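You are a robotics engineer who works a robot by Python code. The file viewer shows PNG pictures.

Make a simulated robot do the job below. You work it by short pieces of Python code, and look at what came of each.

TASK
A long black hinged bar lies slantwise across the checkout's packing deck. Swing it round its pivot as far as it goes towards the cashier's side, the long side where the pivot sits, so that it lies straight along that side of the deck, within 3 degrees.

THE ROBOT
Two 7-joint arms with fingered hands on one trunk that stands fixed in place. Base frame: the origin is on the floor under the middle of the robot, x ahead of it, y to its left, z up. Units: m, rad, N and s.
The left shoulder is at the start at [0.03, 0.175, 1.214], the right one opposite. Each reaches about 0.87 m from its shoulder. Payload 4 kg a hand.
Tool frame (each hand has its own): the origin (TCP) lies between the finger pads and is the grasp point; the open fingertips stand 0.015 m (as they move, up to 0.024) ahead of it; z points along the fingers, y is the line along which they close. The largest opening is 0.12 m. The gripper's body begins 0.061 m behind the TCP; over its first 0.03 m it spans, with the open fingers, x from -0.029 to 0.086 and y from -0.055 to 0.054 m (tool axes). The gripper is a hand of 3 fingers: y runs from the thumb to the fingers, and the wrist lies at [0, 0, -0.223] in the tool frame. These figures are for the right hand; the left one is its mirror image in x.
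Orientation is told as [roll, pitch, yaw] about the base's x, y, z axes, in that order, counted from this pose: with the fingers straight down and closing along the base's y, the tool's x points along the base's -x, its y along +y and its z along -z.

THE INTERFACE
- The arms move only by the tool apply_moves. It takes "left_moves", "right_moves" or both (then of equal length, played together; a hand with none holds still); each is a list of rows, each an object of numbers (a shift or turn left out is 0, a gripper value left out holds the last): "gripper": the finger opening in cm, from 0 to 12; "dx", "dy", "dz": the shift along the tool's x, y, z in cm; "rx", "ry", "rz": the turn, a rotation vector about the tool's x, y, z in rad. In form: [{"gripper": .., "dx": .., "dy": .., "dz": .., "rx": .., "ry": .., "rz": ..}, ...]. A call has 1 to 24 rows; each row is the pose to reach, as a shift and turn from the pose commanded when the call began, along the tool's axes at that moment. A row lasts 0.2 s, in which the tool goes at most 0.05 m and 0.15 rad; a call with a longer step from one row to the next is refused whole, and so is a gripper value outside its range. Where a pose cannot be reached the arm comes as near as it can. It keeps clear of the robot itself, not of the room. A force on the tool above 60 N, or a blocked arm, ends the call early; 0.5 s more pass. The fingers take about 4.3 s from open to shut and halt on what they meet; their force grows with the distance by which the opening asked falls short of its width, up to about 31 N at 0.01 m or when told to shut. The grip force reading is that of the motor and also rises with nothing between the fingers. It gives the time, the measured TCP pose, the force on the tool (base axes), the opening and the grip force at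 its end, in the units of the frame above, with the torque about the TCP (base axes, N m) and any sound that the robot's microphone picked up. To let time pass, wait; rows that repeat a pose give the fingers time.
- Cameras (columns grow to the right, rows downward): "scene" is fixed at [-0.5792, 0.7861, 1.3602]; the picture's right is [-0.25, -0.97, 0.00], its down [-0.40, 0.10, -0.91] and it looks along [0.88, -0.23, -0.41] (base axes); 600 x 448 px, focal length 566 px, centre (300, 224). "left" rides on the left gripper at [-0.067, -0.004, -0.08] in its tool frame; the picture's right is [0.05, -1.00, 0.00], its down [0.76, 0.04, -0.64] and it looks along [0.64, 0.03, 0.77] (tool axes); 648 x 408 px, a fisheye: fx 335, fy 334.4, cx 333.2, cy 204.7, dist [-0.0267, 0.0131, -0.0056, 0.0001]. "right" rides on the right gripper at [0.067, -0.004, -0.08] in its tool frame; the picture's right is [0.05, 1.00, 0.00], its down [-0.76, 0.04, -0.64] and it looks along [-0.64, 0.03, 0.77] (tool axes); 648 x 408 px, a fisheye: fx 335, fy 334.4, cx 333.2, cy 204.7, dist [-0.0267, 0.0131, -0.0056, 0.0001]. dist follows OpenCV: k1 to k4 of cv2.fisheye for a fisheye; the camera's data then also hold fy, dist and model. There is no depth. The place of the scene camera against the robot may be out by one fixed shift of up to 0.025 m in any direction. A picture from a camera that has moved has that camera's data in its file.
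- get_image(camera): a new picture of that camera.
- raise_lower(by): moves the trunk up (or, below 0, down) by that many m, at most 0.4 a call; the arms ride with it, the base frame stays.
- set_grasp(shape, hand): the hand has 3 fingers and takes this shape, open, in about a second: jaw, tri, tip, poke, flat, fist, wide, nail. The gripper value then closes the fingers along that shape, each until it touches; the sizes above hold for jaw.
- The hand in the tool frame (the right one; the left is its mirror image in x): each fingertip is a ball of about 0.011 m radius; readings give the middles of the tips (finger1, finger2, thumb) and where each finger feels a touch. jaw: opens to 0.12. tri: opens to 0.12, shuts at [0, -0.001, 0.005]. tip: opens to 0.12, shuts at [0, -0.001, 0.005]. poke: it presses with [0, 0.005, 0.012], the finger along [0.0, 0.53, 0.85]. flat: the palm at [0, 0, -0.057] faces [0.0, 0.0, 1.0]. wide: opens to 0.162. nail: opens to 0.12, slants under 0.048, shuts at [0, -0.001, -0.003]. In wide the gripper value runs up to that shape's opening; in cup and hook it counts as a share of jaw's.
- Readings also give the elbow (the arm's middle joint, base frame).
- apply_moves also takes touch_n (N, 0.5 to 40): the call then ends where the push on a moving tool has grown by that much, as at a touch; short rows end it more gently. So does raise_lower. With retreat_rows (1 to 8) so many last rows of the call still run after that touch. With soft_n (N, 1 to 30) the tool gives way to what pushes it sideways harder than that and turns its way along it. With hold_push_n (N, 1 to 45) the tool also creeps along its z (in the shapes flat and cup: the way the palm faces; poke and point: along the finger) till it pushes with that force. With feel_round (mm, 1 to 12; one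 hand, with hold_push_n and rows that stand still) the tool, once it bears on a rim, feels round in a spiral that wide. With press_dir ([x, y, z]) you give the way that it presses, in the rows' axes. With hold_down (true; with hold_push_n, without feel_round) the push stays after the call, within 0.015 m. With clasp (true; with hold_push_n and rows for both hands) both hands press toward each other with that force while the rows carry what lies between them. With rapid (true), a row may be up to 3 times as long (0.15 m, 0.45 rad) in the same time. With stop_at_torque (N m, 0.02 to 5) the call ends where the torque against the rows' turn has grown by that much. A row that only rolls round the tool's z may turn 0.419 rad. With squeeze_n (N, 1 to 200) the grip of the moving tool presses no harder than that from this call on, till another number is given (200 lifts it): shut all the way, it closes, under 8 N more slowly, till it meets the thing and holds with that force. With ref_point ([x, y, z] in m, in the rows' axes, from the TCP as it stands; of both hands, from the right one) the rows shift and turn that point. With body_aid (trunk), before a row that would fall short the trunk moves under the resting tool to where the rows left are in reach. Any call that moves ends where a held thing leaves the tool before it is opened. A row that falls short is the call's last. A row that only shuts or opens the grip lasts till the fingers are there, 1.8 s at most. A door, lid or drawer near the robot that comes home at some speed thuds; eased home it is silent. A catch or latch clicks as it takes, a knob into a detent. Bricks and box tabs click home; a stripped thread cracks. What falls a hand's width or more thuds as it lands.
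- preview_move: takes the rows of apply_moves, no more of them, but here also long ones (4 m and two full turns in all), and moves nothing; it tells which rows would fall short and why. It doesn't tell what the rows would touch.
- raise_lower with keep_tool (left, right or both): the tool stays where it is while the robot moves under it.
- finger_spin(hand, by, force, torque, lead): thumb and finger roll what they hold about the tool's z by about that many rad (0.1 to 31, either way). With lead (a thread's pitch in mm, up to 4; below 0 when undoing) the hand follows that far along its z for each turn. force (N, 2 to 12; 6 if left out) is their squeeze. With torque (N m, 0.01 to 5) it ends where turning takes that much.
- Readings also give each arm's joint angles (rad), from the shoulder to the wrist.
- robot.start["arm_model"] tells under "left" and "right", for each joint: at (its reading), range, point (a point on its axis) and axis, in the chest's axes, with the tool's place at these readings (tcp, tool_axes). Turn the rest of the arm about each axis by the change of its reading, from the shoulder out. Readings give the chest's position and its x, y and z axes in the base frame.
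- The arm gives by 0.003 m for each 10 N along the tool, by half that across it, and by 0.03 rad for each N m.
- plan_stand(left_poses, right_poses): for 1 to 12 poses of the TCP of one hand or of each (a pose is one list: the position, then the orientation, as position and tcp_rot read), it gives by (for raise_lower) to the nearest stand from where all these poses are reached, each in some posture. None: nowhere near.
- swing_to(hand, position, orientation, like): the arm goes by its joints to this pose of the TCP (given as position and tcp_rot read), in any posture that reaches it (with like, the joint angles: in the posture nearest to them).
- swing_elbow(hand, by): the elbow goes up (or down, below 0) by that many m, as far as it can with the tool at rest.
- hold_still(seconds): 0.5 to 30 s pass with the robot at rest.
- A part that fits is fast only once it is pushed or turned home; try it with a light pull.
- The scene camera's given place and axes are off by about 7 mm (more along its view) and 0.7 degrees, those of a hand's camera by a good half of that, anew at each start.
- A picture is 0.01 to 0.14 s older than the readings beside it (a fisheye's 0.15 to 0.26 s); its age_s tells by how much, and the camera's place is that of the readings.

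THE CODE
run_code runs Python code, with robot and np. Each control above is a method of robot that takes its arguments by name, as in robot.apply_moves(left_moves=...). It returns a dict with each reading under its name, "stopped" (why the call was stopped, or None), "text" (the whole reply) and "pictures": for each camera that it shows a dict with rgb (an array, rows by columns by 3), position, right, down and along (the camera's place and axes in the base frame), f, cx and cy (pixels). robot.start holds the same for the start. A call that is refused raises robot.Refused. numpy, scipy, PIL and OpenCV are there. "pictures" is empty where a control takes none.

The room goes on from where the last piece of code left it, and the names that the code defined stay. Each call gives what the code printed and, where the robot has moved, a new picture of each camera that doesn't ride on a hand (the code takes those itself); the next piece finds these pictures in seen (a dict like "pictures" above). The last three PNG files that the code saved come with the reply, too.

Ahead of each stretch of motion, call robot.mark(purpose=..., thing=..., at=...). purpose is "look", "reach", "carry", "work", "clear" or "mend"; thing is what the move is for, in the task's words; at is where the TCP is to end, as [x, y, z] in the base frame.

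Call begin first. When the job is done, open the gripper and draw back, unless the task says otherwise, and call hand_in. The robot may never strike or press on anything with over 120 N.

Request:
begin()

```text
The code runs in /workdir/runs/start0.
time: 0.0
left_position: [0.2931, 0.4193, 1.1003]
left_tcp_rot: [-0.001, 0.001, 0.001]
left_force: [0.5, 0.3, 0.3]
left_wrist_torque: [-0.01, 0.03, 0.01]
left_width: 0.12
left_gripper_force: 0.0
left_shape: jaw
left_fingertips: [[-0.0151, 0.0719, 0.0051], [0.0147, 0.071, 0.0054], [0.0003, -0.0721, 0.0035]]
left_joint angles: [0.15, 0.054, -0.499, 2.126, -0.36, 0.785, 1.157]
left_elbow: [0.0771, 0.3108, 1.516]
right_position: [0.5035, 0.0727, 1.1091]
right_tcp_rot: [0.0, 0.0, 0.001]
right_force: [0.1, 0.5, -0.2]
right_wrist_torque: [0.01, -0.02, 0.01]
right_width: 0.12
right_gripper_force: 0.0
right_shape: jaw
right_fingertips: [[0.0163, 0.0698, 0.0052], [-0.0155, 0.0697, 0.0051], [0.0001, -0.0717, 0.0028]]
right_joint angles: [-0.476, 0.885, 0.082, 1.337, -0.401, 1.14, -0.827]
right_elbow: [0.2808, -0.1162, 1.4352]
trunk travel left (down, up): [-0.275, 0.265]
chest position: [0.0002, 0.0002, 1.2131]
chest axes: [[1.0, -0.0001, -0.0003], [0.0001, 1.0, -0.0001], [0.0003, 0.0001, 1.0]]
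at 0 s; pictures: scene
```

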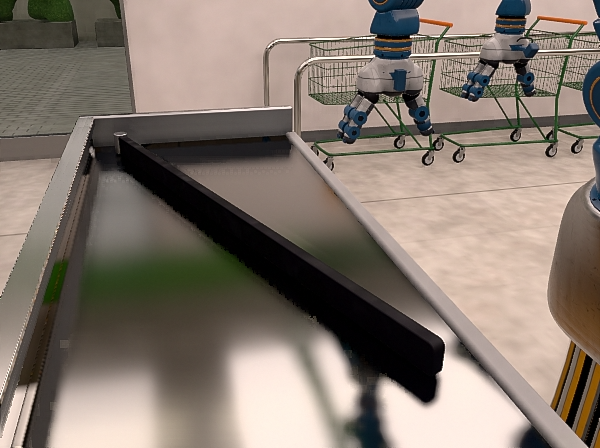

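```python
from PIL import Image
print(robot.start.keys())
P={}
for c in ['scene','left','right']:
    r=robot.get_image(camera=c)
    p=r['pictures'][c]; P[c]=p
    print(c,{k:v for k,v in p.items() if k!='rgb'})
    im=Image.fromarray(p['rgb']); im=im.resize((im.width*2,im.height*2),Image.LANCZOS); im.save(c+'.png')
print(robot.start['arm_model'])
```

```text
dict_keys(['stopped', 'text', 'time', 'left_position', 'left_tcp_rot', 'left_force', 'left_wrist_torque', 'left_width', 'left_gripper_force', 'left_shape', 'left_fingertips', 'left_joint angles', 'left_elbow', 'right_position', 'right_tcp_rot', 'right_force', 'right_wrist_torque', 'right_width', 'right_gripper_force', 'right_shape', 'right_fingertips', 'right_joint angles', 'right_elbow', 'trunk travel left (down, up)', 'chest position', 'chest axes', 'pictures', 'arm_model'])
scene {'position': array([-0.5792,  0.7861,  1.3602]), 'right': array([-0.2484, -0.9687,  0.    ]), 'down': array([-0.3994,  0.1024, -0.911 ]), 'along': array([ 0.8825, -0.2263, -0.4124]), 'f': 566.1, 'cx': 300.0, 'cy': 224.0, 'age_s': 0.03}
left {'position': array([0.3598, 0.4158, 1.1786]), 'right': array([-0.0548, -0.9985,  0.0011]), 'down': array([-0.7644,  0.0427,  0.6433]), 'along': array([-0.6424,  0.0344, -0.7657]), 'f': 335.0, 'cx': 333.2, 'cy': 204.7, 'fy': 334.4, 'dist': array([-0.0267,  0.0131, -0.0056,  0.0001]), 'model': 'fisheye', 'age_s': 0.187}
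right {'position': array([0.4362, 0.0693, 1.1885]), 'right': array([-5.490e-02,  9.985e-01,  6.000e-04]), 'down': array([0.7643, 0.0416, 0.6436]), 'along': array([ 0.6426,  0.0359, -0.7654]), 'f': 335.0, 'cx': 333.2, 'cy': 204.7, 'fy': 334.4, 'dist': array([-0.0267,  0.0131, -0.0056,  0.0001]), 'model': 'fisheye', 'age_s': 0.204}
{'left': {'at': [0.15027, 0.05411, -0.49882, 2.12581, -0.35954, 0.78557, 1.1575], 'range': [[-2.25147, 2.25147], [-1.46608, 2.05949], [-2.56563, 2.56563], [0.03491, 2.56563], [-2.86234, 2.86234], [-2.00713, 2.00713], [-3.00197, 3.00197]], 'point': [[0.0297, 0.1201, -0.1501], [0.0296, 0.1749, 0.0002], [0.0349, 0.2099, 0.0936], [0.0759, 0.3112, 0.3024], [0.1563, 0.3603, 0.2568], [0.2917, 0.4197, 0.1092], [0.2918, 0.4197, 0.0392]], 'axis': [[-0.0003, 0.3428, 0.9394], [-0.1495, 0.9288, -0.339], [-0.0531, -0.3499, -0.9353], [-0.6036, 0.7574, -0.2491], [-0.6481, -0.2841, 0.7066], [-0.4016, 0.9158, -0.0001], [-0.0005, -0.0001, 1.0]], 'slides': [False, False, False, False, False, False, False], 'tcp': [0.2918, 0.4197, -0.1134], 'tool_axes': [[-1.0, 0.0001, -0.0005], [0.0001, 1.0, 0.0001], [0.0005, 0.0001, -1.0]]}, 'right': {'at': [-0.47595, 0.88523, 0.08203, 1.3371, -0.40177, 1.13935, -0.82694], 'range': [[-2.25147, 2.25147], [-1.46608, 2.05949], [-2.56563, 2.56563], [0.03491, 2.56563], [-2.86234, 2.86234], [-2.00713, 2.00713], [-3.00197, 3.00197]], 'point': [[0.0297, -0.1202, -0.1501], [0.0296, -0.1751, 0.0002], [0.0983, -0.1635, 0.0717], [0.2773, -0.1147, 0.2171], [0.3628, -0.0552, 0.2061], [0.5024, 0.0733, 0.1187], [0.5025, 0.0733, 0.0487]], 'axis': [[0.0003, 0.343, -0.9394], [-0.4584, 0.8349, 0.3047], [0.6878, 0.1161, 0.7166], [-0.503, 0.788, 0.3551], [0.6685, 0.6151, -0.418], [-0.6772, 0.7358, -0.0002], [0.0003, 0.0, -1.0]], 'slides': [False, False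, False, False, False, False, False], 'tcp': [0.5025, 0.0733, -0.1039], 'tool_axes': [[-1.0, -0.0001, -0.0003], [-0.0001, 1.0, 0.0], [0.0003, 0.0, -1.0]]}}
at 0 s; pictures: scene.png, left.png, right.png
```

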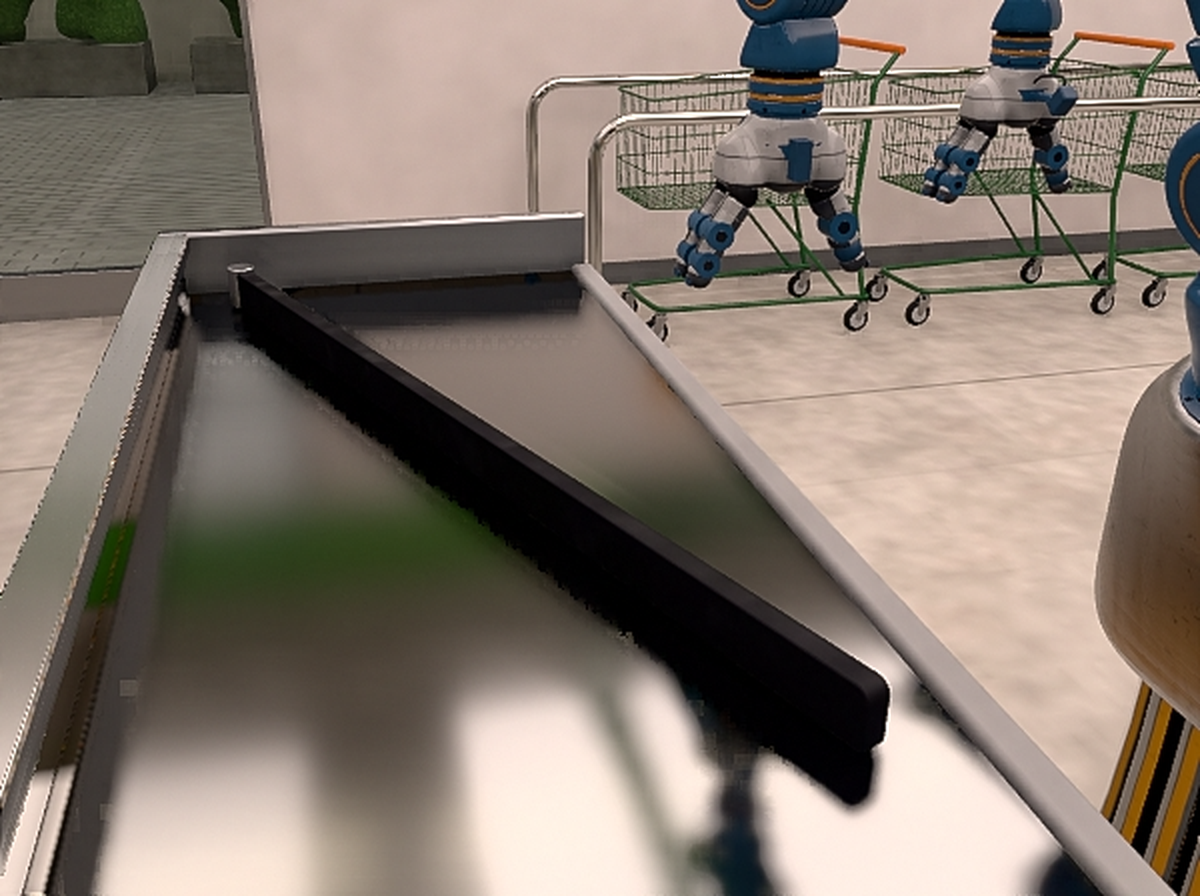

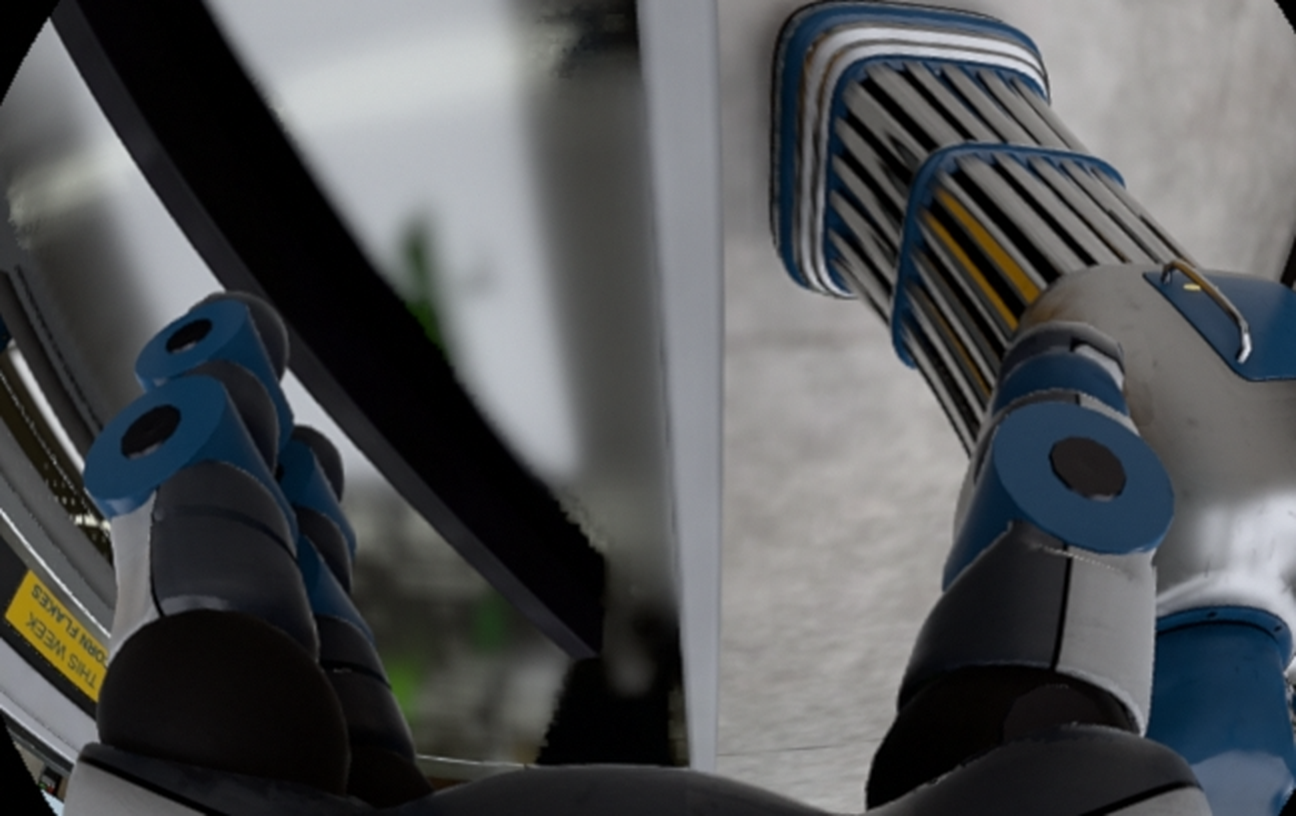

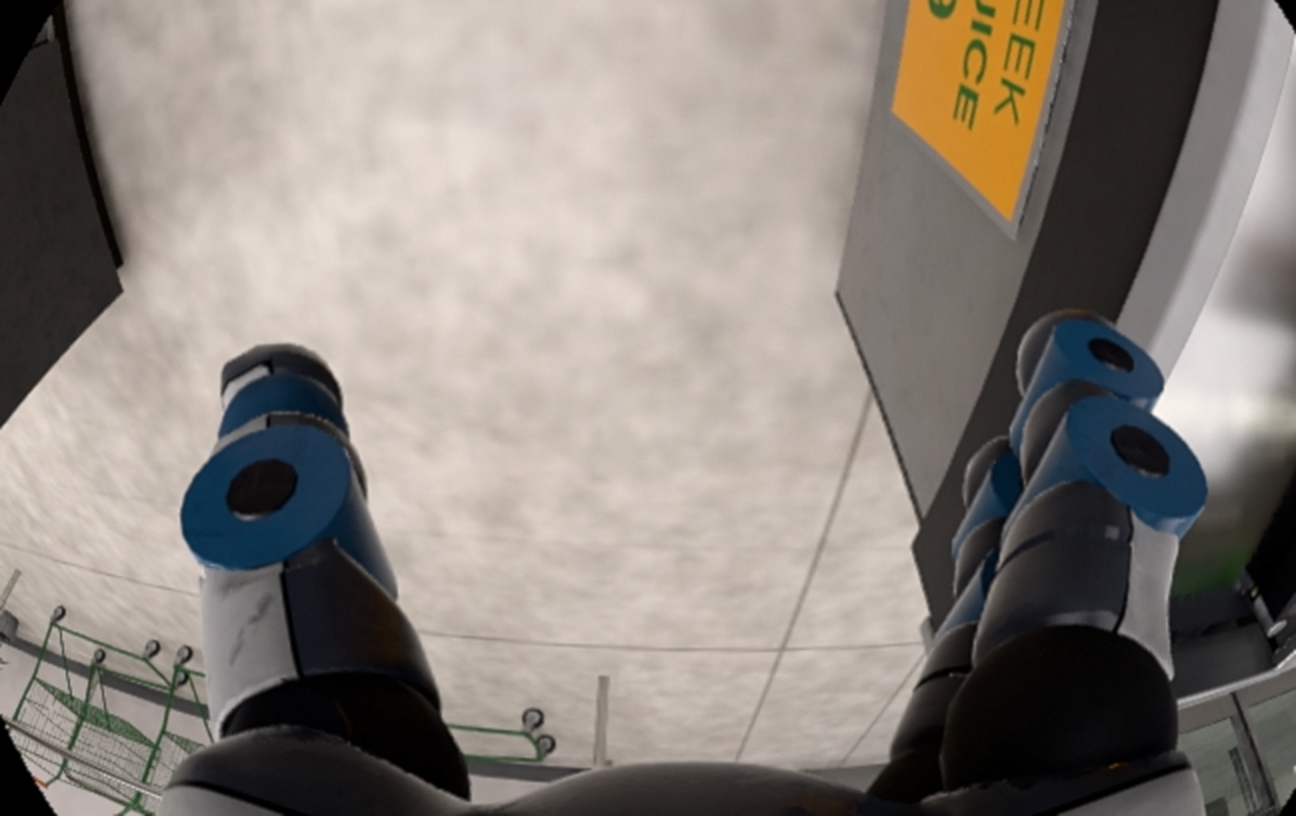

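```python
import cv2
def crop(p,box,s,name,g=0.5):
    a=p['rgb'].astype(float)/255
    a=(a**g*255).astype(np.uint8)
    im=Image.fromarray(a).crop(box); im=im.resize((im.width*s,im.height*s),Image.BICUBIC); im.save(name)
def ray(p,u,v):
    if p.get('model')=='fisheye':
        K=np.array([[p['f'],0,p['cx']],[0,p['fy'],p['cy']],[0,0,1]])
        xd=(u-p['cx'])/p['f']; yd=(v-p['cy'])/p['fy']; td=np.hypot(xd,yd); t=td; k=p['dist']
        for i in range(20): t=td/(1+k[0]*t**2+k[1]*t**4+k[2]*t**6+k[3]*t**8)
        s=np.sin(t)/max(td,1e-9); d=xd*s*p['right']+yd*s*p['down']+np.cos(t)*p['along']
    else:
        d=(u-p['cx'])/p['f']*p['right']+(v-p['cy'])/p['f']*p['down']+p['along']
    return d/np.linalg.norm(d)
def proj(p,X):
    d=np.array(X)-p['position']; x,y,z=d@p['right'],d@p['down'],d@p['along']
    if p.get('model')=='fisheye':
        r=np.hypot(x,y); t=np.arctan2(r,z); k=p['dist']; td=t*(1+k[0]*t**2+k[1]*t**4+k[2]*t**6+k[3]*t**8)
        return np.array([p['cx']+p['f']*td*x/r,p['cy']+p['fy']*td*y/r])
    return np.array([p['cx']+p['f']*x/z,p['cy']+p['f']*y/z])
def onz(p,u,v,z):
    d=ray(p,u,v); return p['position']+d*(z-p['position'][2])/d[2]
def tri(obs):
    A=np.zeros((3,3));b=np.zeros(3)
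    for p,u,v in obs:
        d=ray(p,u,v);M=np.eye(3)-np.outer(d,d);A+=M;b+=M@p['position']
    X=np.linalg.solve(A,b)
    return X,[np.round(proj(p,X)-[u,v],1) for p,u,v in obs]
crop(P['scene'],(360,290,480,420),8,'a.png')
crop(P['left'],(230,250,370,400),8,'b.png')
crop(P['scene'],(60,100,180,190),10,'c.png')
```

```text
at 0 s; pictures: a.png, b.png, c.png
```

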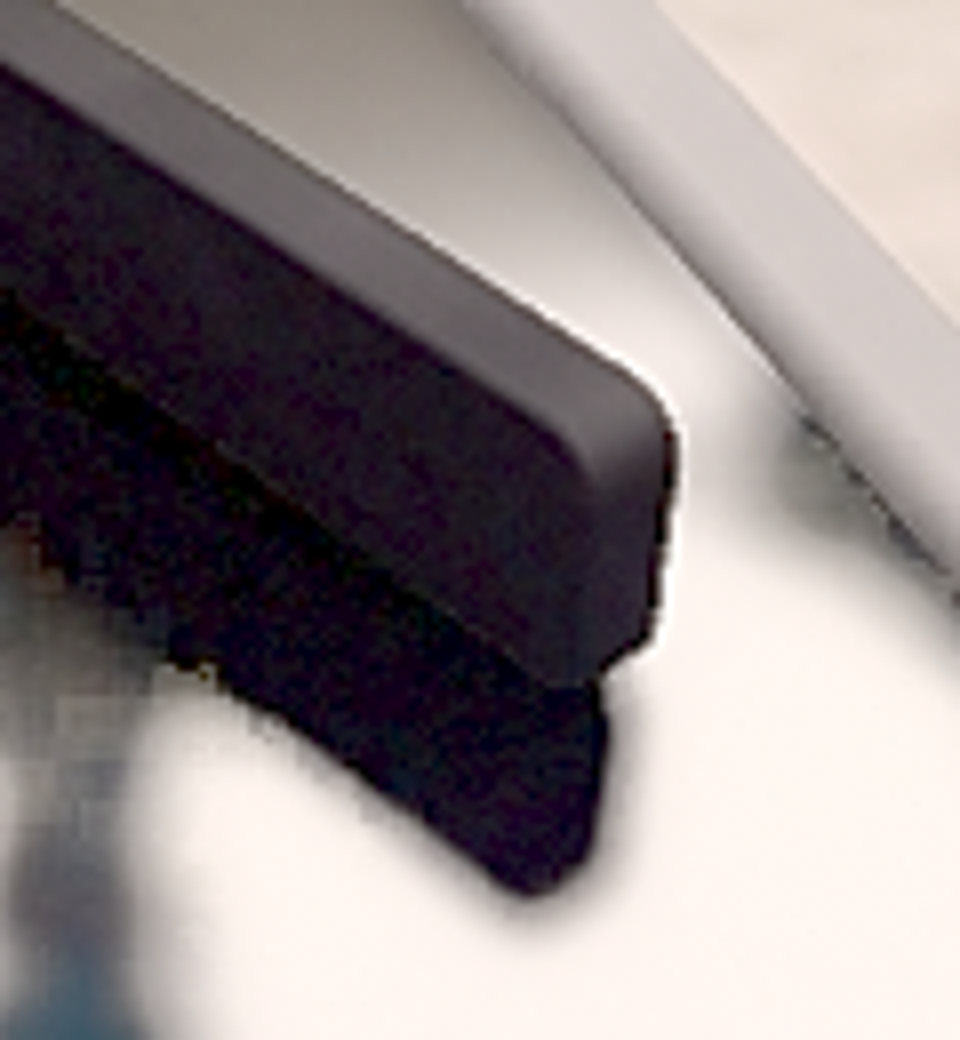

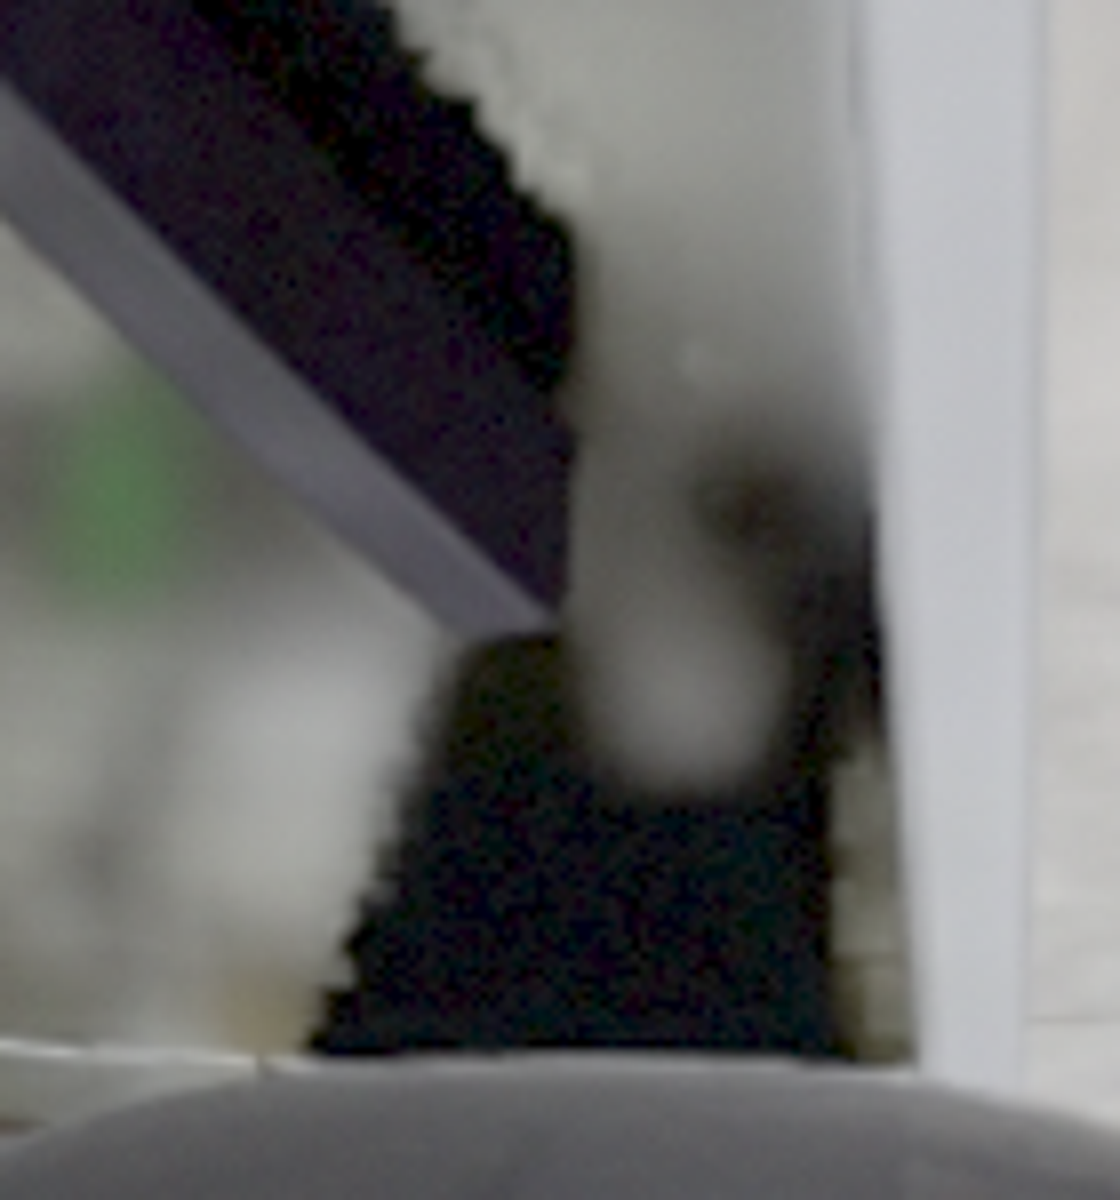

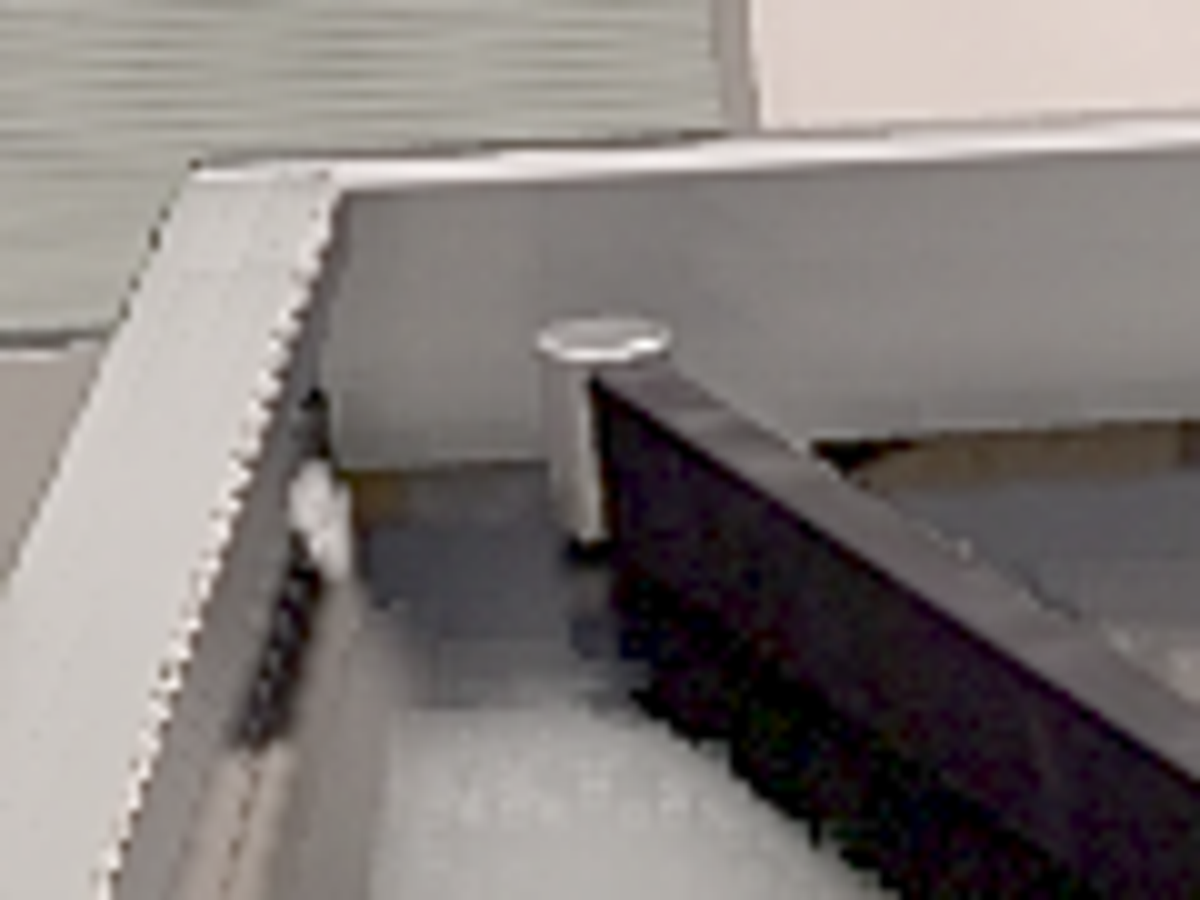

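```python
crop(P['right'],(568,250,648,370),10,'a.png')
crop(P['left'],(0,0,200,408),3,'b.png')
crop(P['scene'],(0,100,200,448),3,'c.png',0.7)
# tip top
print(tri([(P['scene'],360+620/8-.5,290+405/8-.5),(P['left'],230+505/8-.5,250+632/8-.5)]))
print(tri([(P['scene'],360+660/8-.5,290+395/8-.5),(P['left'],230+558/8-.5,250+625/8-.5)]))
print(tri([(P['scene'],360+655/8-.5,290+630/8-.5),(P['left'],230+575/8-.5,250+440/8-.5)]))
```

```text
(array([-0.06824937,  0.49071406,  0.94660949]), [array([-6.1,  1. ]), array([4.7, 1.9])])
(array([-0.06652716,  0.48188301,  0.94570224]), [array([-5.1,  1. ]), array([4. , 1.7])])
(array([-0.06962894,  0.48061044,  0.90339649]), [array([-5.8,  0.9]), array([4.4, 1.8])])
at 0 s; pictures: a.png, b.png, c.png
```

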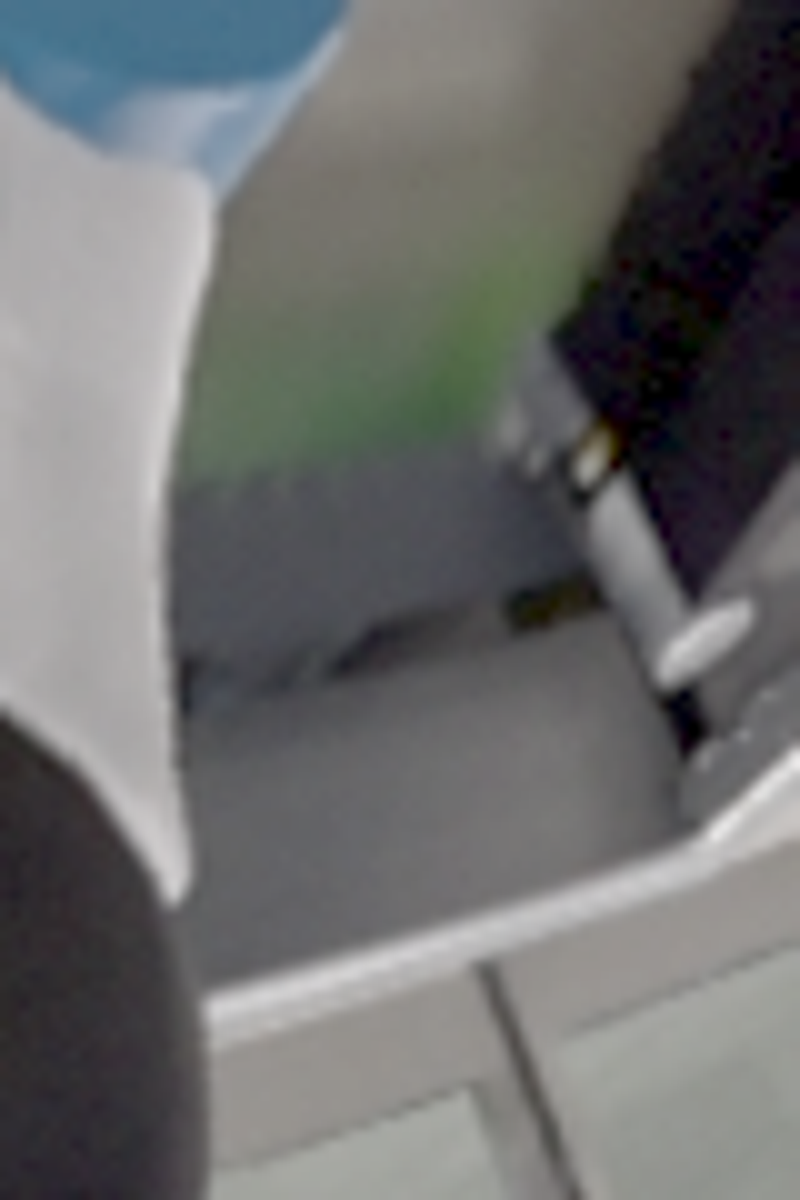

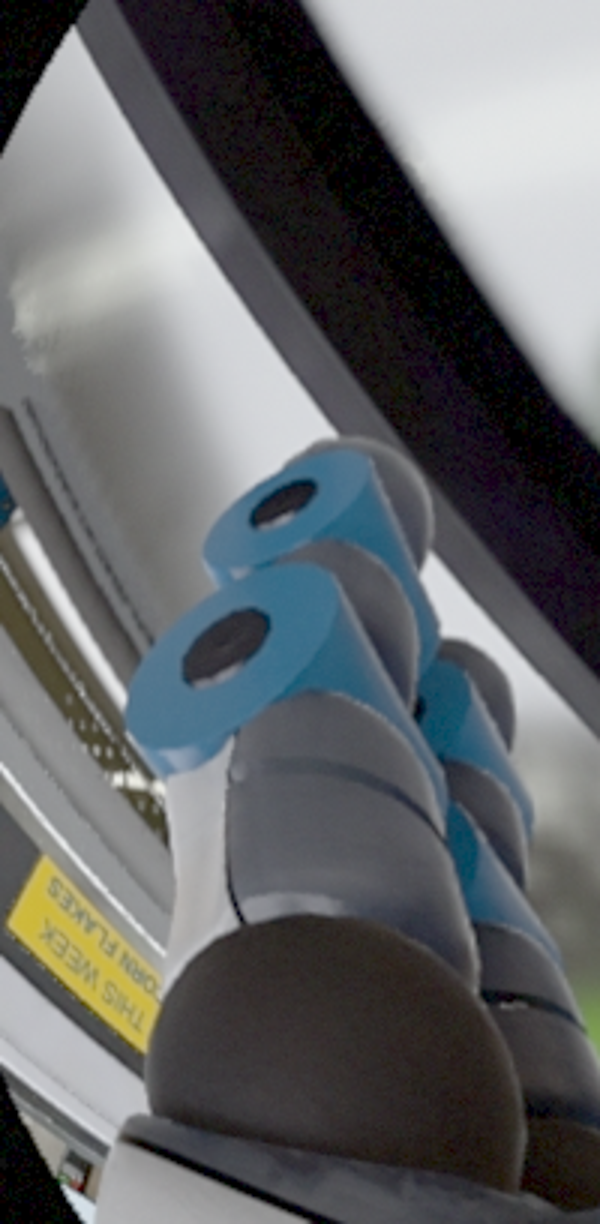

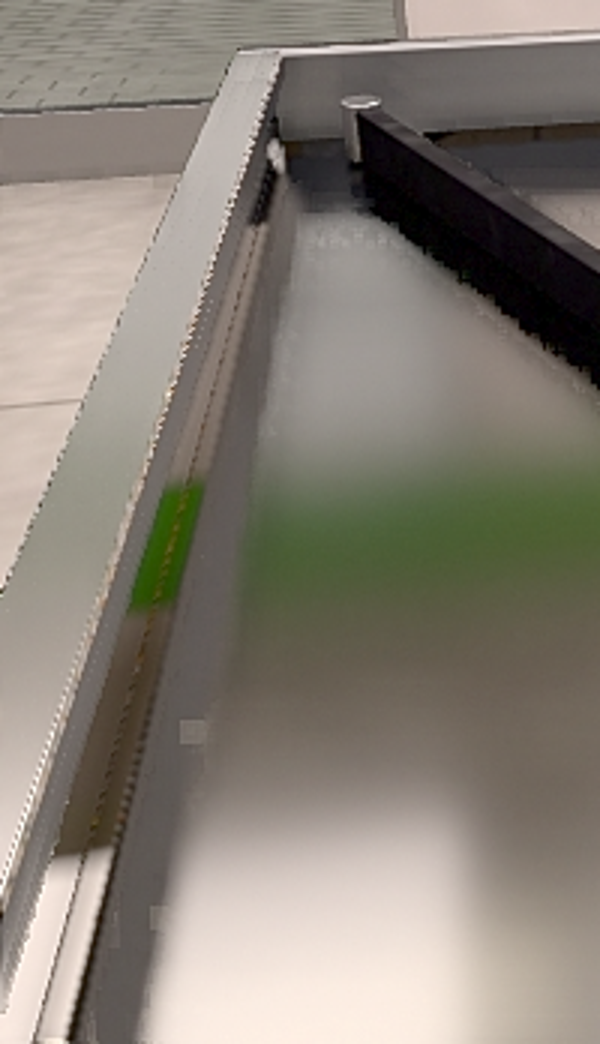

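```python
print('pivot',tri([(P['scene'],60+603/10-.5,100+340/10-.5),(P['right'],568+706/10-.5,250+641/10-.5)]))
print('corner',tri([(P['scene'],60+335/10-.5,100+190/10-.5),(P['right'],568+700/10-.5,250+835/10-.5)]))
from scipy.spatial.transform import Rotation as Rot
R0=np.diag([-1.,1,-1])
def Rof(rpy): return Rot.from_euler('xyz',rpy).as_matrix()@R0
from PIL import ImageDraw
box=(320,40,560,160);s=5
im=Image.fromarray(P['scene']['rgb']).crop(box); im=im.resize((im.width*s,im.height*s),Image.BICUBIC); d=ImageDraw.Draw(im)
S=robot.start
for h in ['left','right']:
    for t in S[h+'_fingertips']:
        X=np.array(S[h+'_position'])+Rof(S[h+'_tcp_rot'])@np.array(t)
        u=proj(P['scene'],X); print(h,X.round(3),u.round(1))
        q=(u+.5-box[:2])*s; r=0.011*566/((X-P['scene']['position'])@P['scene']['along'])*s
        d.ellipse([q[0]-r,q[1]-r,q[0]+r,q[1]+r],outline='red')
im.save('a.png')
```

```text
pivot (array([0.96396377, 0.8842582 , 0.95252202]), [array([0.6, 2.3]), array([0.7, 2. ])])
corner (array([1.04108394, 0.95395969, 0.97842498]), [array([0.5, 2.4]), array([0.6, 2. ])])
left [0.308 0.491 1.095] [338.5 139.5]
left [0.278 0.49  1.095] [344.6 144.5]
left [0.293 0.347 1.097] [420.8 135.2]
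right [0.487 0.142 1.104] [470.2 101.4]
right [0.519 0.142 1.104] [462.7  98.2]
right [5.030e-01 1.000e-03 1.106e+00] [524.8  95.3]
at 0 s; pictures: a.png
```

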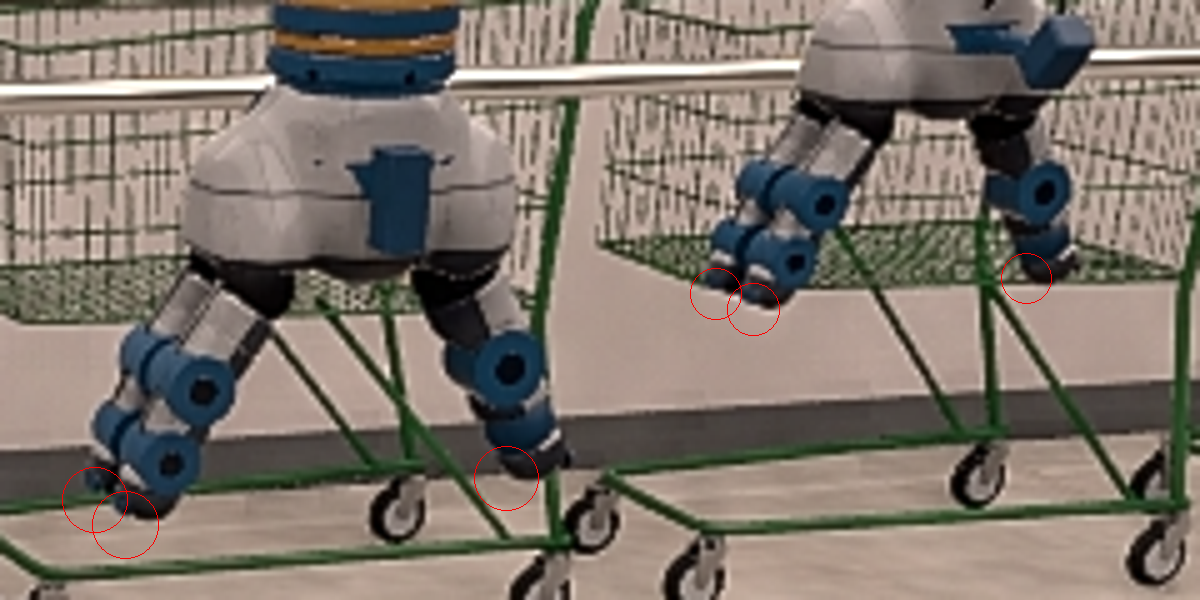

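```python
from scipy.ndimage import map_coordinates, gaussian_filter
def edge(p,pts,n=12,w=3,g=0.5):
    G=gaussian_filter((p['rgb'].astype(float).mean(2)/255)**g,0.8)
    pts=np.array(pts,float); out=[]
    for a,b in zip(pts[:-1],pts[1:]):
        t=(b-a)/np.linalg.norm(b-a); nn=np.array([-t[1],t[0]])
        for s in (np.arange(n)+.5)/n:
            c=a+(b-a)*s; o=np.arange(-w,w+.01,.1)
            pr=np.mean([map_coordinates(G,[c[1]+o*nn[1]+k*t[1],c[0]+o*nn[0]+k*t[0]],order=3) for k in(-2,0,2)],0)
            gr=np.abs(np.gradient(pr)); i=gr.argmax()
            if 0<i<len(o)-1: out.append(c+o[i]*nn)
    return np.array(out)
E={}
E['s_bar_near']=('scene',edge(P['scene'],[(150,151),(428,331)],w=2.5))
E['s_bar_far']=('scene',edge(P['scene'],[(135,148),(425,340)],w=2.5))
E['l_bar_near']=('left',np.vstack([edge(P['left'],[(41,5),(78,68),(122,132)],n=4),edge(P['left'],[(165,190),(230,260),(294,323)],n=4)]))
E['l_bar_far']=('left',np.vstack([edge(P['left'],[(27,12),(66,80),(108,139)],n=4),edge(P['left'],[(148,189),(230,276),(282,324)],n=4)]))
E['s_nr_out']=('scene',edge(P['scene'],[(303,141),(560,420)]))
E['s_nr_in']=('scene',edge(P['scene'],[(293,143),(535,425)]))
E['l_nr_out']=('left',edge(P['left'],[(358,5),(360.5,200),(357.5,378)],n=6))
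E['l_nr_in']=('left',edge(P['left'],[(318,5),(332.5,200),(344,378)],n=6))
E['s_cr_out']=('scene',edge(P['scene'],[(77,120),(3,292)]))
E['s_cr_in']=('scene',edge(P['scene'],[(92,123),(3,397)],w=2))
E['s_end']=('scene',edge(P['scene'],[(97,118.5),(288,108.5)],w=1.5))
for c,nm in(('scene','a.png'),('left','b.png')):
    a=((P[c]['rgb']/255.)**.6*255).astype(np.uint8)
    im=Image.fromarray(a); im=im.resize((im.width*2,im.height*2),Image.BICUBIC); d=ImageDraw.Draw(im)
    for k,(cc,e) in E.items():
        if cc==c:
            for q in (e+.5)*2: d.ellipse([q[0]-1.5,q[1]-1.5,q[0]+1.5,q[1]+1.5],fill='red')
    im.save(nm)
crop(P['right'],(480,0,648,200),5,'c.png',0.9)
```

```text
at 0 s; pictures: a.png, b.png, c.png
```

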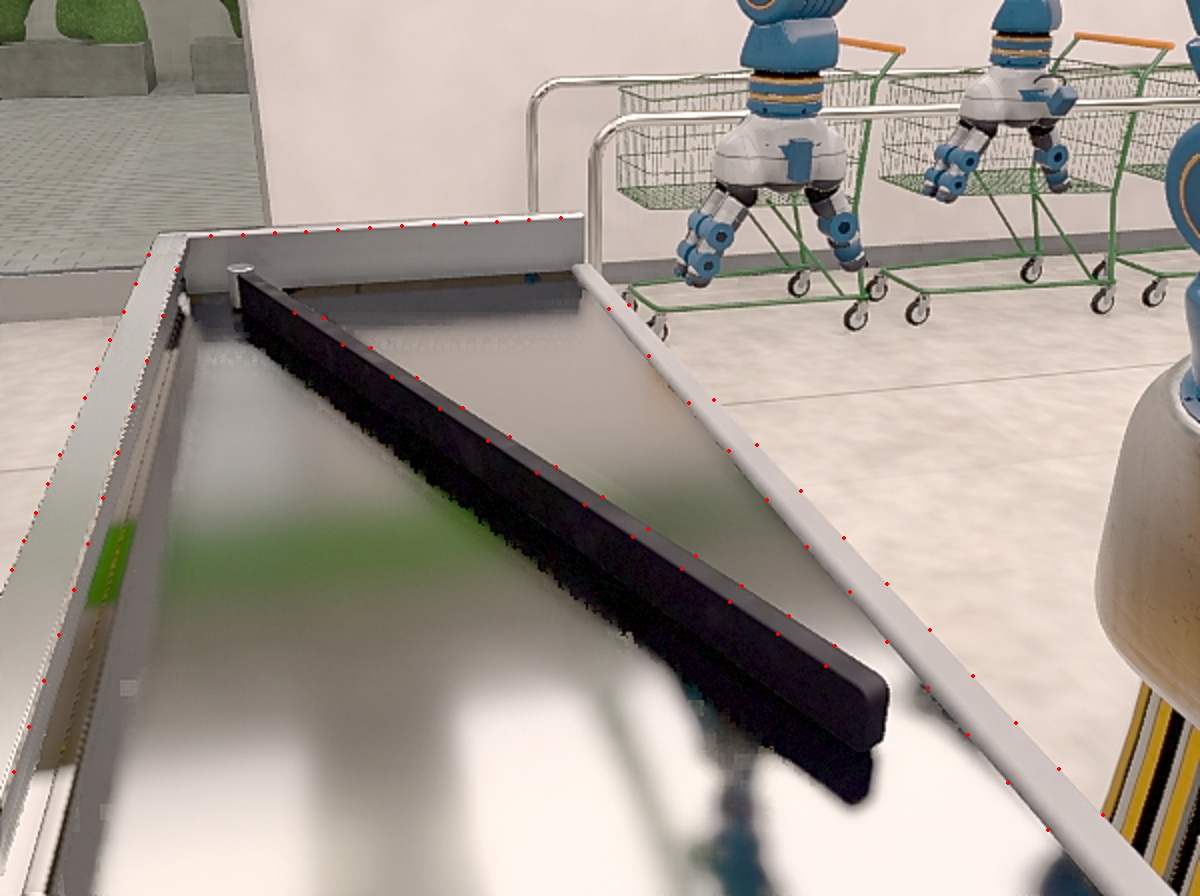

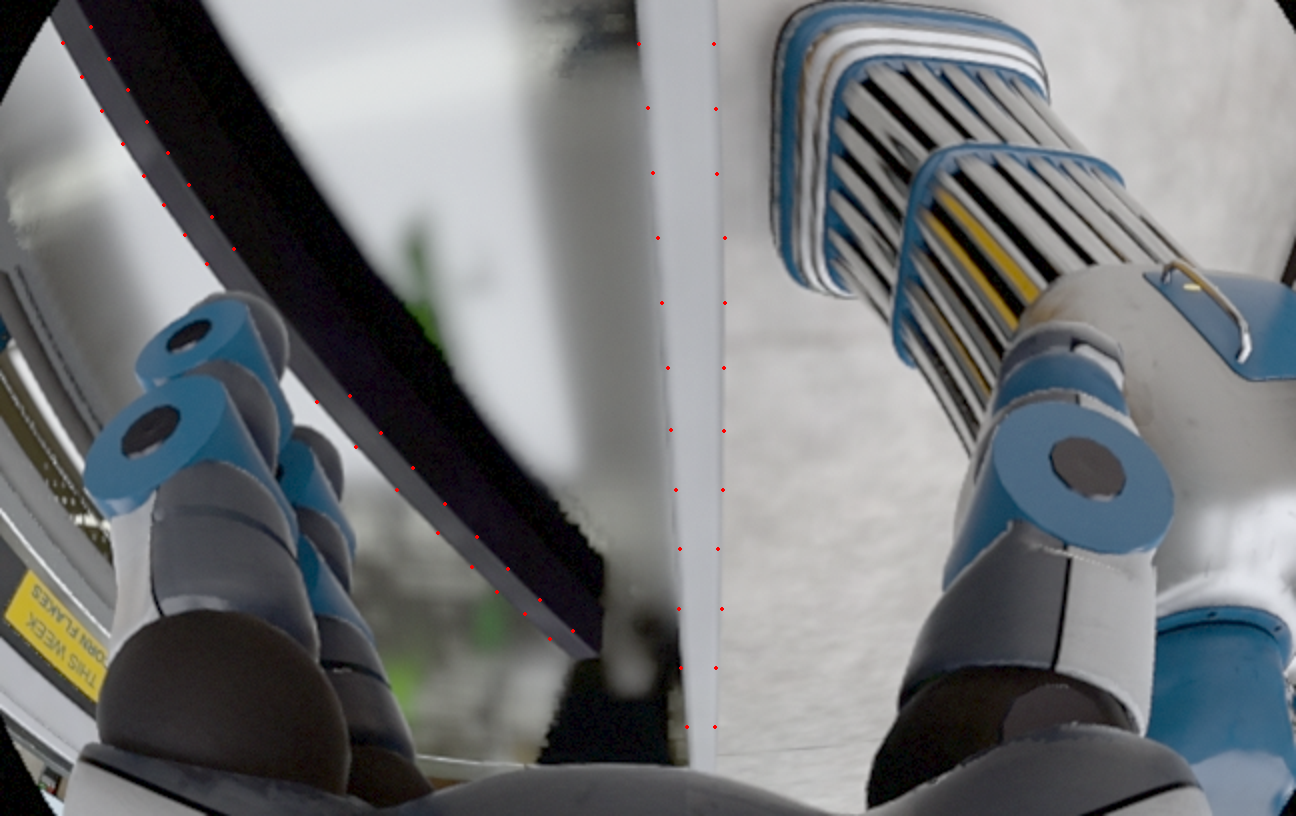

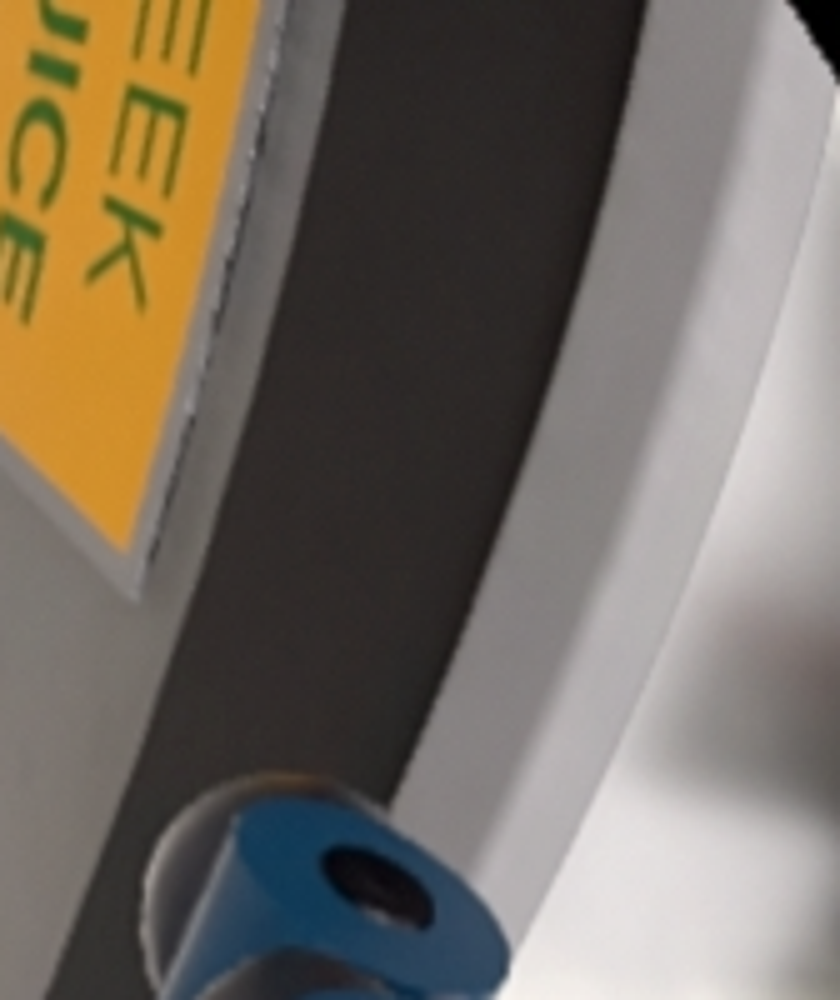

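```python
from scipy.optimize import least_squares
def adj(p,v):
    q=dict(p); R=Rot.from_rotvec(v[3:]).as_matrix()
    q['position']=p['position']+v[:3]
    for k in('right','down','along'): q[k]=R@p[k]
    return q
def lres(p,e,X,dv):
    n=np.cross(np.array(X)-p['position'],dv); n/=np.linalg.norm(n)
    return np.array([ray(p,*q)@n*p['f'] for q in e])
tips=[]
for h in ['left','right']:
    for t in S[h+'_fingertips']: tips.append(np.array(S[h+'_position'])+Rof(S[h+'_tcp_rot'])@np.array(t))
tob=np.array([(117,463),(148,488),(532,447),(768,283),(728,267),(1047,259)])/5+[320,40]-.5
E['r_nr_in']=('right',np.array([(832,110),(785,300),(722,500),(635,705),(515,955)])/5+[480,0]-.5)
names='px py zb ab L w ad ny nz cy cz cw ex hp'.split()
x0=np.r_[np.zeros(18),.964,.884,.947,.365,1.1,.02,0,.42,.91,.954,.978,.04,1.04,.005]
def res(x,show=False):
    C={c:adj(P[c],x[6*i:6*i+6]) for i,c in enumerate(['scene','left','right'])}
    px,py,zb,ab,L,w,ad,ny,nz,cy,cz,cw,ex,hp=x[18:]
    r={}
    r['prior']=np.r_[x[:3]/.012,x[3:6]/.008,x[6:9]/.003,x[9:12]/.005,x[12:15]/.003,x[15:18]/.005,(hp-.005)/.002]
    r['tips']=np.concatenate([(proj(C['scene'],X)-o)/1.5 for X,o in zip(tips,tob)])
    pv=np.array([px,py,zb]); db=-np.array([np.cos(ab),np.sin(ab),0]); nb=np.array([-np.sin(ab),np.cos(ab),0])
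    r['pivot']=np.r_[proj(C['scene'],pv+[0,0,hp])-[119.8,133.5],proj(C['right'],pv+[0,0,hp])-[638.1,313.6]]/.7
    dd=np.array([np.cos(ad),np.sin(ad),0]); nd=np.array([-np.sin(ad),np.cos(ad),0])
    co=np.array([0,cy,cz])+ex*dd
    r['corner']=np.r_[proj(C['scene'],co)-[93,118.5],proj(C['right'],co)-[637.5,333]]
    T=pv+L*db
    r['tip']=np.r_[proj(C['scene'],T)-[436,340],proj(C['left'],T)-[292.6,328.5]]/2
    for k,X,dv in[('s_bar_near',pv-nb*w/2,db),('l_bar_near',pv-nb*w/2,db),('s_bar_far',pv+nb*w/2,db),('l_bar_far',pv+nb*w/2,db),
                  ('s_nr_in',[0,ny,nz],dd),('l_nr_in',[0,ny,nz],dd),('r_nr_in',[0,ny,nz+.004],dd),('s_cr_in',[0,cy,cz],dd),('s_cr_out',[0,cy+cw,cz],dd),('s_end',co,nd)]:
        r[k]=lres(C[E[k][0]],E[k][1],X,dv)/(3 if 'nr' in k else 1)
    if show:
        for k in r: print(k,np.round(r[k],1))
        return C
    return np.concatenate(list(r.values()))
sol=least_squares(res,x0,loss='soft_l1',x_scale=.01)
C=res(sol.x,True)
sd=np.sqrt(np.diag(np.linalg.inv(sol.jac.T@sol.jac)))
print(sol.x[:18].round(4))
for n,v,s_ in zip(names,sol.x[18:],sd[18:]): print(n,round(v,4),round(s_,4))
print('tip bottom',tri([(C['scene'],360+655/8-.5,290+630/8-.5),(C['left'],230+575/8-.5,250+440/8-.5)]))
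print('post foot',tri([(C['scene'],60+615/10-.5,100+535/10-.5),(C['right'],568+615/10-.5,250+470/10-.5)]))
# foot of end wall
for u,v in[(100,146.5),(170,142),(280,136)]:
    d=ray(C['scene'],u,v); print(C['scene']['position']+d*(sol.x[30]-C['scene']['position'][0])/d[0])
```

```text
prior [-0.1  0.8 -0.8 -0.4  0.2 -0.1 -0.1 -0.5 -0.2 -0.3  0.1  0.1 -0.1  0.
  0.   0.   0.   0.2 -0.2]
tips [ 0.1  0.4  0.1  0.3 -0.5 -0.1  0.4  0.   0.7  0.2 -0.5 -0.6]
pivot [ 0.  -0.1  0.1  0. ]
corner [ 0.4  0.  -0.  -0.1]
tip [-0.4  0.2  0.3  0.2]
s_bar_near [-0.1  0.1  0.1  0.1  0.2  0.   0.1  1.5 -0.1 -0.   0.   0.2]
l_bar_near [-0.  -0.  -0.1 -0.  -0.1 -0.1 -0.1 -0.   0.   0.   0.   0.1 -0.  -0.1
 -0.1 -0.2]
s_bar_far [-0.1 -0.  -0.2 -0.1 -0.1 -0.1 -0.1 -0.1 -0.2 -0.1 -0.1 -0.1]
l_bar_far [ 0.2  0.1  0.1  0.   0.   0.   0.  -0.1 -0.1  0.1  0.2  0.1  0.2  0.5
 -0.8  0.3]
s_nr_in [ 0.3  0.3  0.4  0.3 -0.2 -0.2  0.4 -0.3 -0.1 -0.1 -0.2 -0.2]
l_nr_in [-0.9 -0.1 -0.   0.1  0.2  0.4  0.2  0.4  0.5 -0.3 -0.5 -0.2]
r_nr_in [ 0.2 -0.  -0.2  0.  -0. ]
s_cr_in [-0.   0.2 -0.2 -0.2  0.1 -0.1 -0.1  0.1  0.   0.1  0.1  0. ]
s_cr_out [ 0.7  0.4  0.4 -0.3 -0.5 -0.4 -0.1 -0.3 -0.1  0.1  0.2  0.1]
s_end [ 0.3  0.2  0.1 -0.1 -0.1  0.1  0.1  0.1 -0.1 -0.2 -0.2 -0.1]
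[-0.0013  0.0102 -0.01   -0.0032  0.0019 -0.0011 -0.0002 -0.0014 -0.0005
 -0.0016  0.0003  0.0007 -0.0003  0.0001  0.      0.0002  0.0002  0.0008]
px 0.9666 0.0082
py 0.8923 0.0061
zb 0.9401 0.0024
ab 0.3636 0.0046
L 1.1144 0.0115
w 0.0206 0.0005
ad -0.0044 0.0047
ny 0.4268 0.0026
nz 0.8925 0.0029
cy 0.9657 0.0054
cz 0.9703 0.0029
cw 0.0436 0.001
ex 1.0434 0.0098
hp 0.0045 0.0016
tip bottom (array([-0.0757276 ,  0.48483228,  0.89649646]), [array([-1.3,  0.2]), array([1. , 0.4])])
post foot (array([0.97088361, 0.89577277, 0.88639868]), [array([0.3, 1. ]), array([0.3, 0.9])])
[1.0434406  0.95458916 0.89056163]
[1.0434406  0.76260793 0.89031831]
[1.0434406  0.43845355 0.88660284]
at 0 s; pictures: none, as the robot has not moved
```

```python
PV=np.array([0.9666,0.8923,0]); A0=0.3636; RAD=0.88; ZP=0.923
def pose(a,off,tilt,z=ZP):
    n=np.array([-np.sin(a),np.cos(a),0]); p=PV-RAD*np.array([np.cos(a),np.sin(a),0])-off*n; p[2]=z
    return p,Rof([tilt,0,a])
cmd=[np.array(S['left_position']),Rof(S['left_tcp_rot'])]
def rows(poses,grips=None,base=None):
    pc,Rc=base or cmd; out=[]
    for i,(p,R) in enumerate(poses):
        s=Rc.T@(p-pc)*100; r=Rot.from_matrix(Rc.T@R).as_rotvec()
        d=dict(zip(['dx','dy','dz','rx','ry','rz'],map(float,np.r_[s,r])))
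        if grips is not None: d['gripper']=float(grips[i])
        out.append(d)
    return out
for T in (30,35):
    t=np.radians(T)
    ps=[pose(A0,0.065,t)]+[pose(a,0.033,t) for a in np.linspace(A0,-0.06,8)]
    print(T,ps[0][0].round(3),ps[-1][0].round(3)); print(robot.preview_move(left_moves=rows(ps))['text'])
```

```text
30 [0.167 0.519 0.923] [0.086 0.912 0.923]
every row is in reach
left fingertips at the last pose, as now bent (base frame): [[0.105, 0.976, 0.954], [0.075, 0.978, 0.954], [0.082, 0.852, 0.884]]
35 [0.167 0.519 0.923] [0.086 0.912 0.923]
every row is in reach
left fingertips at the last pose, as now bent (base frame): [[0.105, 0.973, 0.96], [0.075, 0.975, 0.96], [0.083, 0.856, 0.879]]
at 0 s; pictures: scene
```

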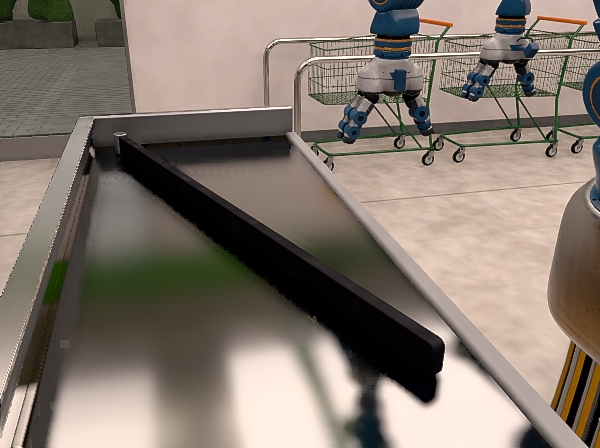

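```python
from scipy.spatial.transform import Slerp
TILT=np.radians(32)
def show(r):
    print('stopped:',r['stopped']); print('\n'.join(l for l in r['text'].split('\n') if not l.startswith('right')))
p1,R1=pose(A0,0.062,TILT)
sl=Slerp([0,1],Rot.from_matrix([cmd[1],R1]))
N=21; ts=np.arange(1,N+1)/N; ss=ts*ts*(3-2*ts)
ps=[(cmd[0]+(p1-cmd[0])*s,sl(s).as_matrix()) for s in ss]
robot.mark(purpose='reach',thing='long black hinged bar',at=p1.tolist())
r=robot.apply_moves(left_moves=rows(ps,[0]*N)); show(r)
if r['stopped'] is None: cmd=[p1,R1]
L=robot.get_image(camera='left')['pictures']['left']; crop(L,(0,0,648,408),2,'a.png',.6)
Sc=robot.get_image(camera='scene')['pictures']['scene']; crop(Sc,(260,170,500,380),4,'b.png',.6)
```

```text
stopped: None
time: 4.7
left_position: [0.1655, 0.5223, 0.9224]
left_tcp_rot: [0.559, 0.0, 0.359]
left_force: [-0.3, -0.2, 0.2]
left_wrist_torque: [0.0, -0.03, 0.05]
left_width: 0.0
left_gripper_force: 11.5
left_shape: jaw
left_fingertips: [[-0.0155, 0.01, 0.0073], [0.0145, 0.0101, 0.0082], [-0.0001, -0.0093, 0.0032]]
left_joint angles: [-0.082, 1.232, -1.333, 2.353, -0.857, -0.438, 2.288]
left_elbow: [0.3515, 0.2201, 1.3097]
left joints allow a turn about the tool's z of: [5.934, -3.142]
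trunk travel left (down, up): [-0.275, 0.265]
chest position: [0.0002, 0.0003, 1.2134]
chest axes: [[1.0, -0.0001, -0.0003], [0.0001, 1.0, -0.0002], [0.0003, 0.0002, 1.0]]
at 5 s; pictures: scene, a.png, b.png
```

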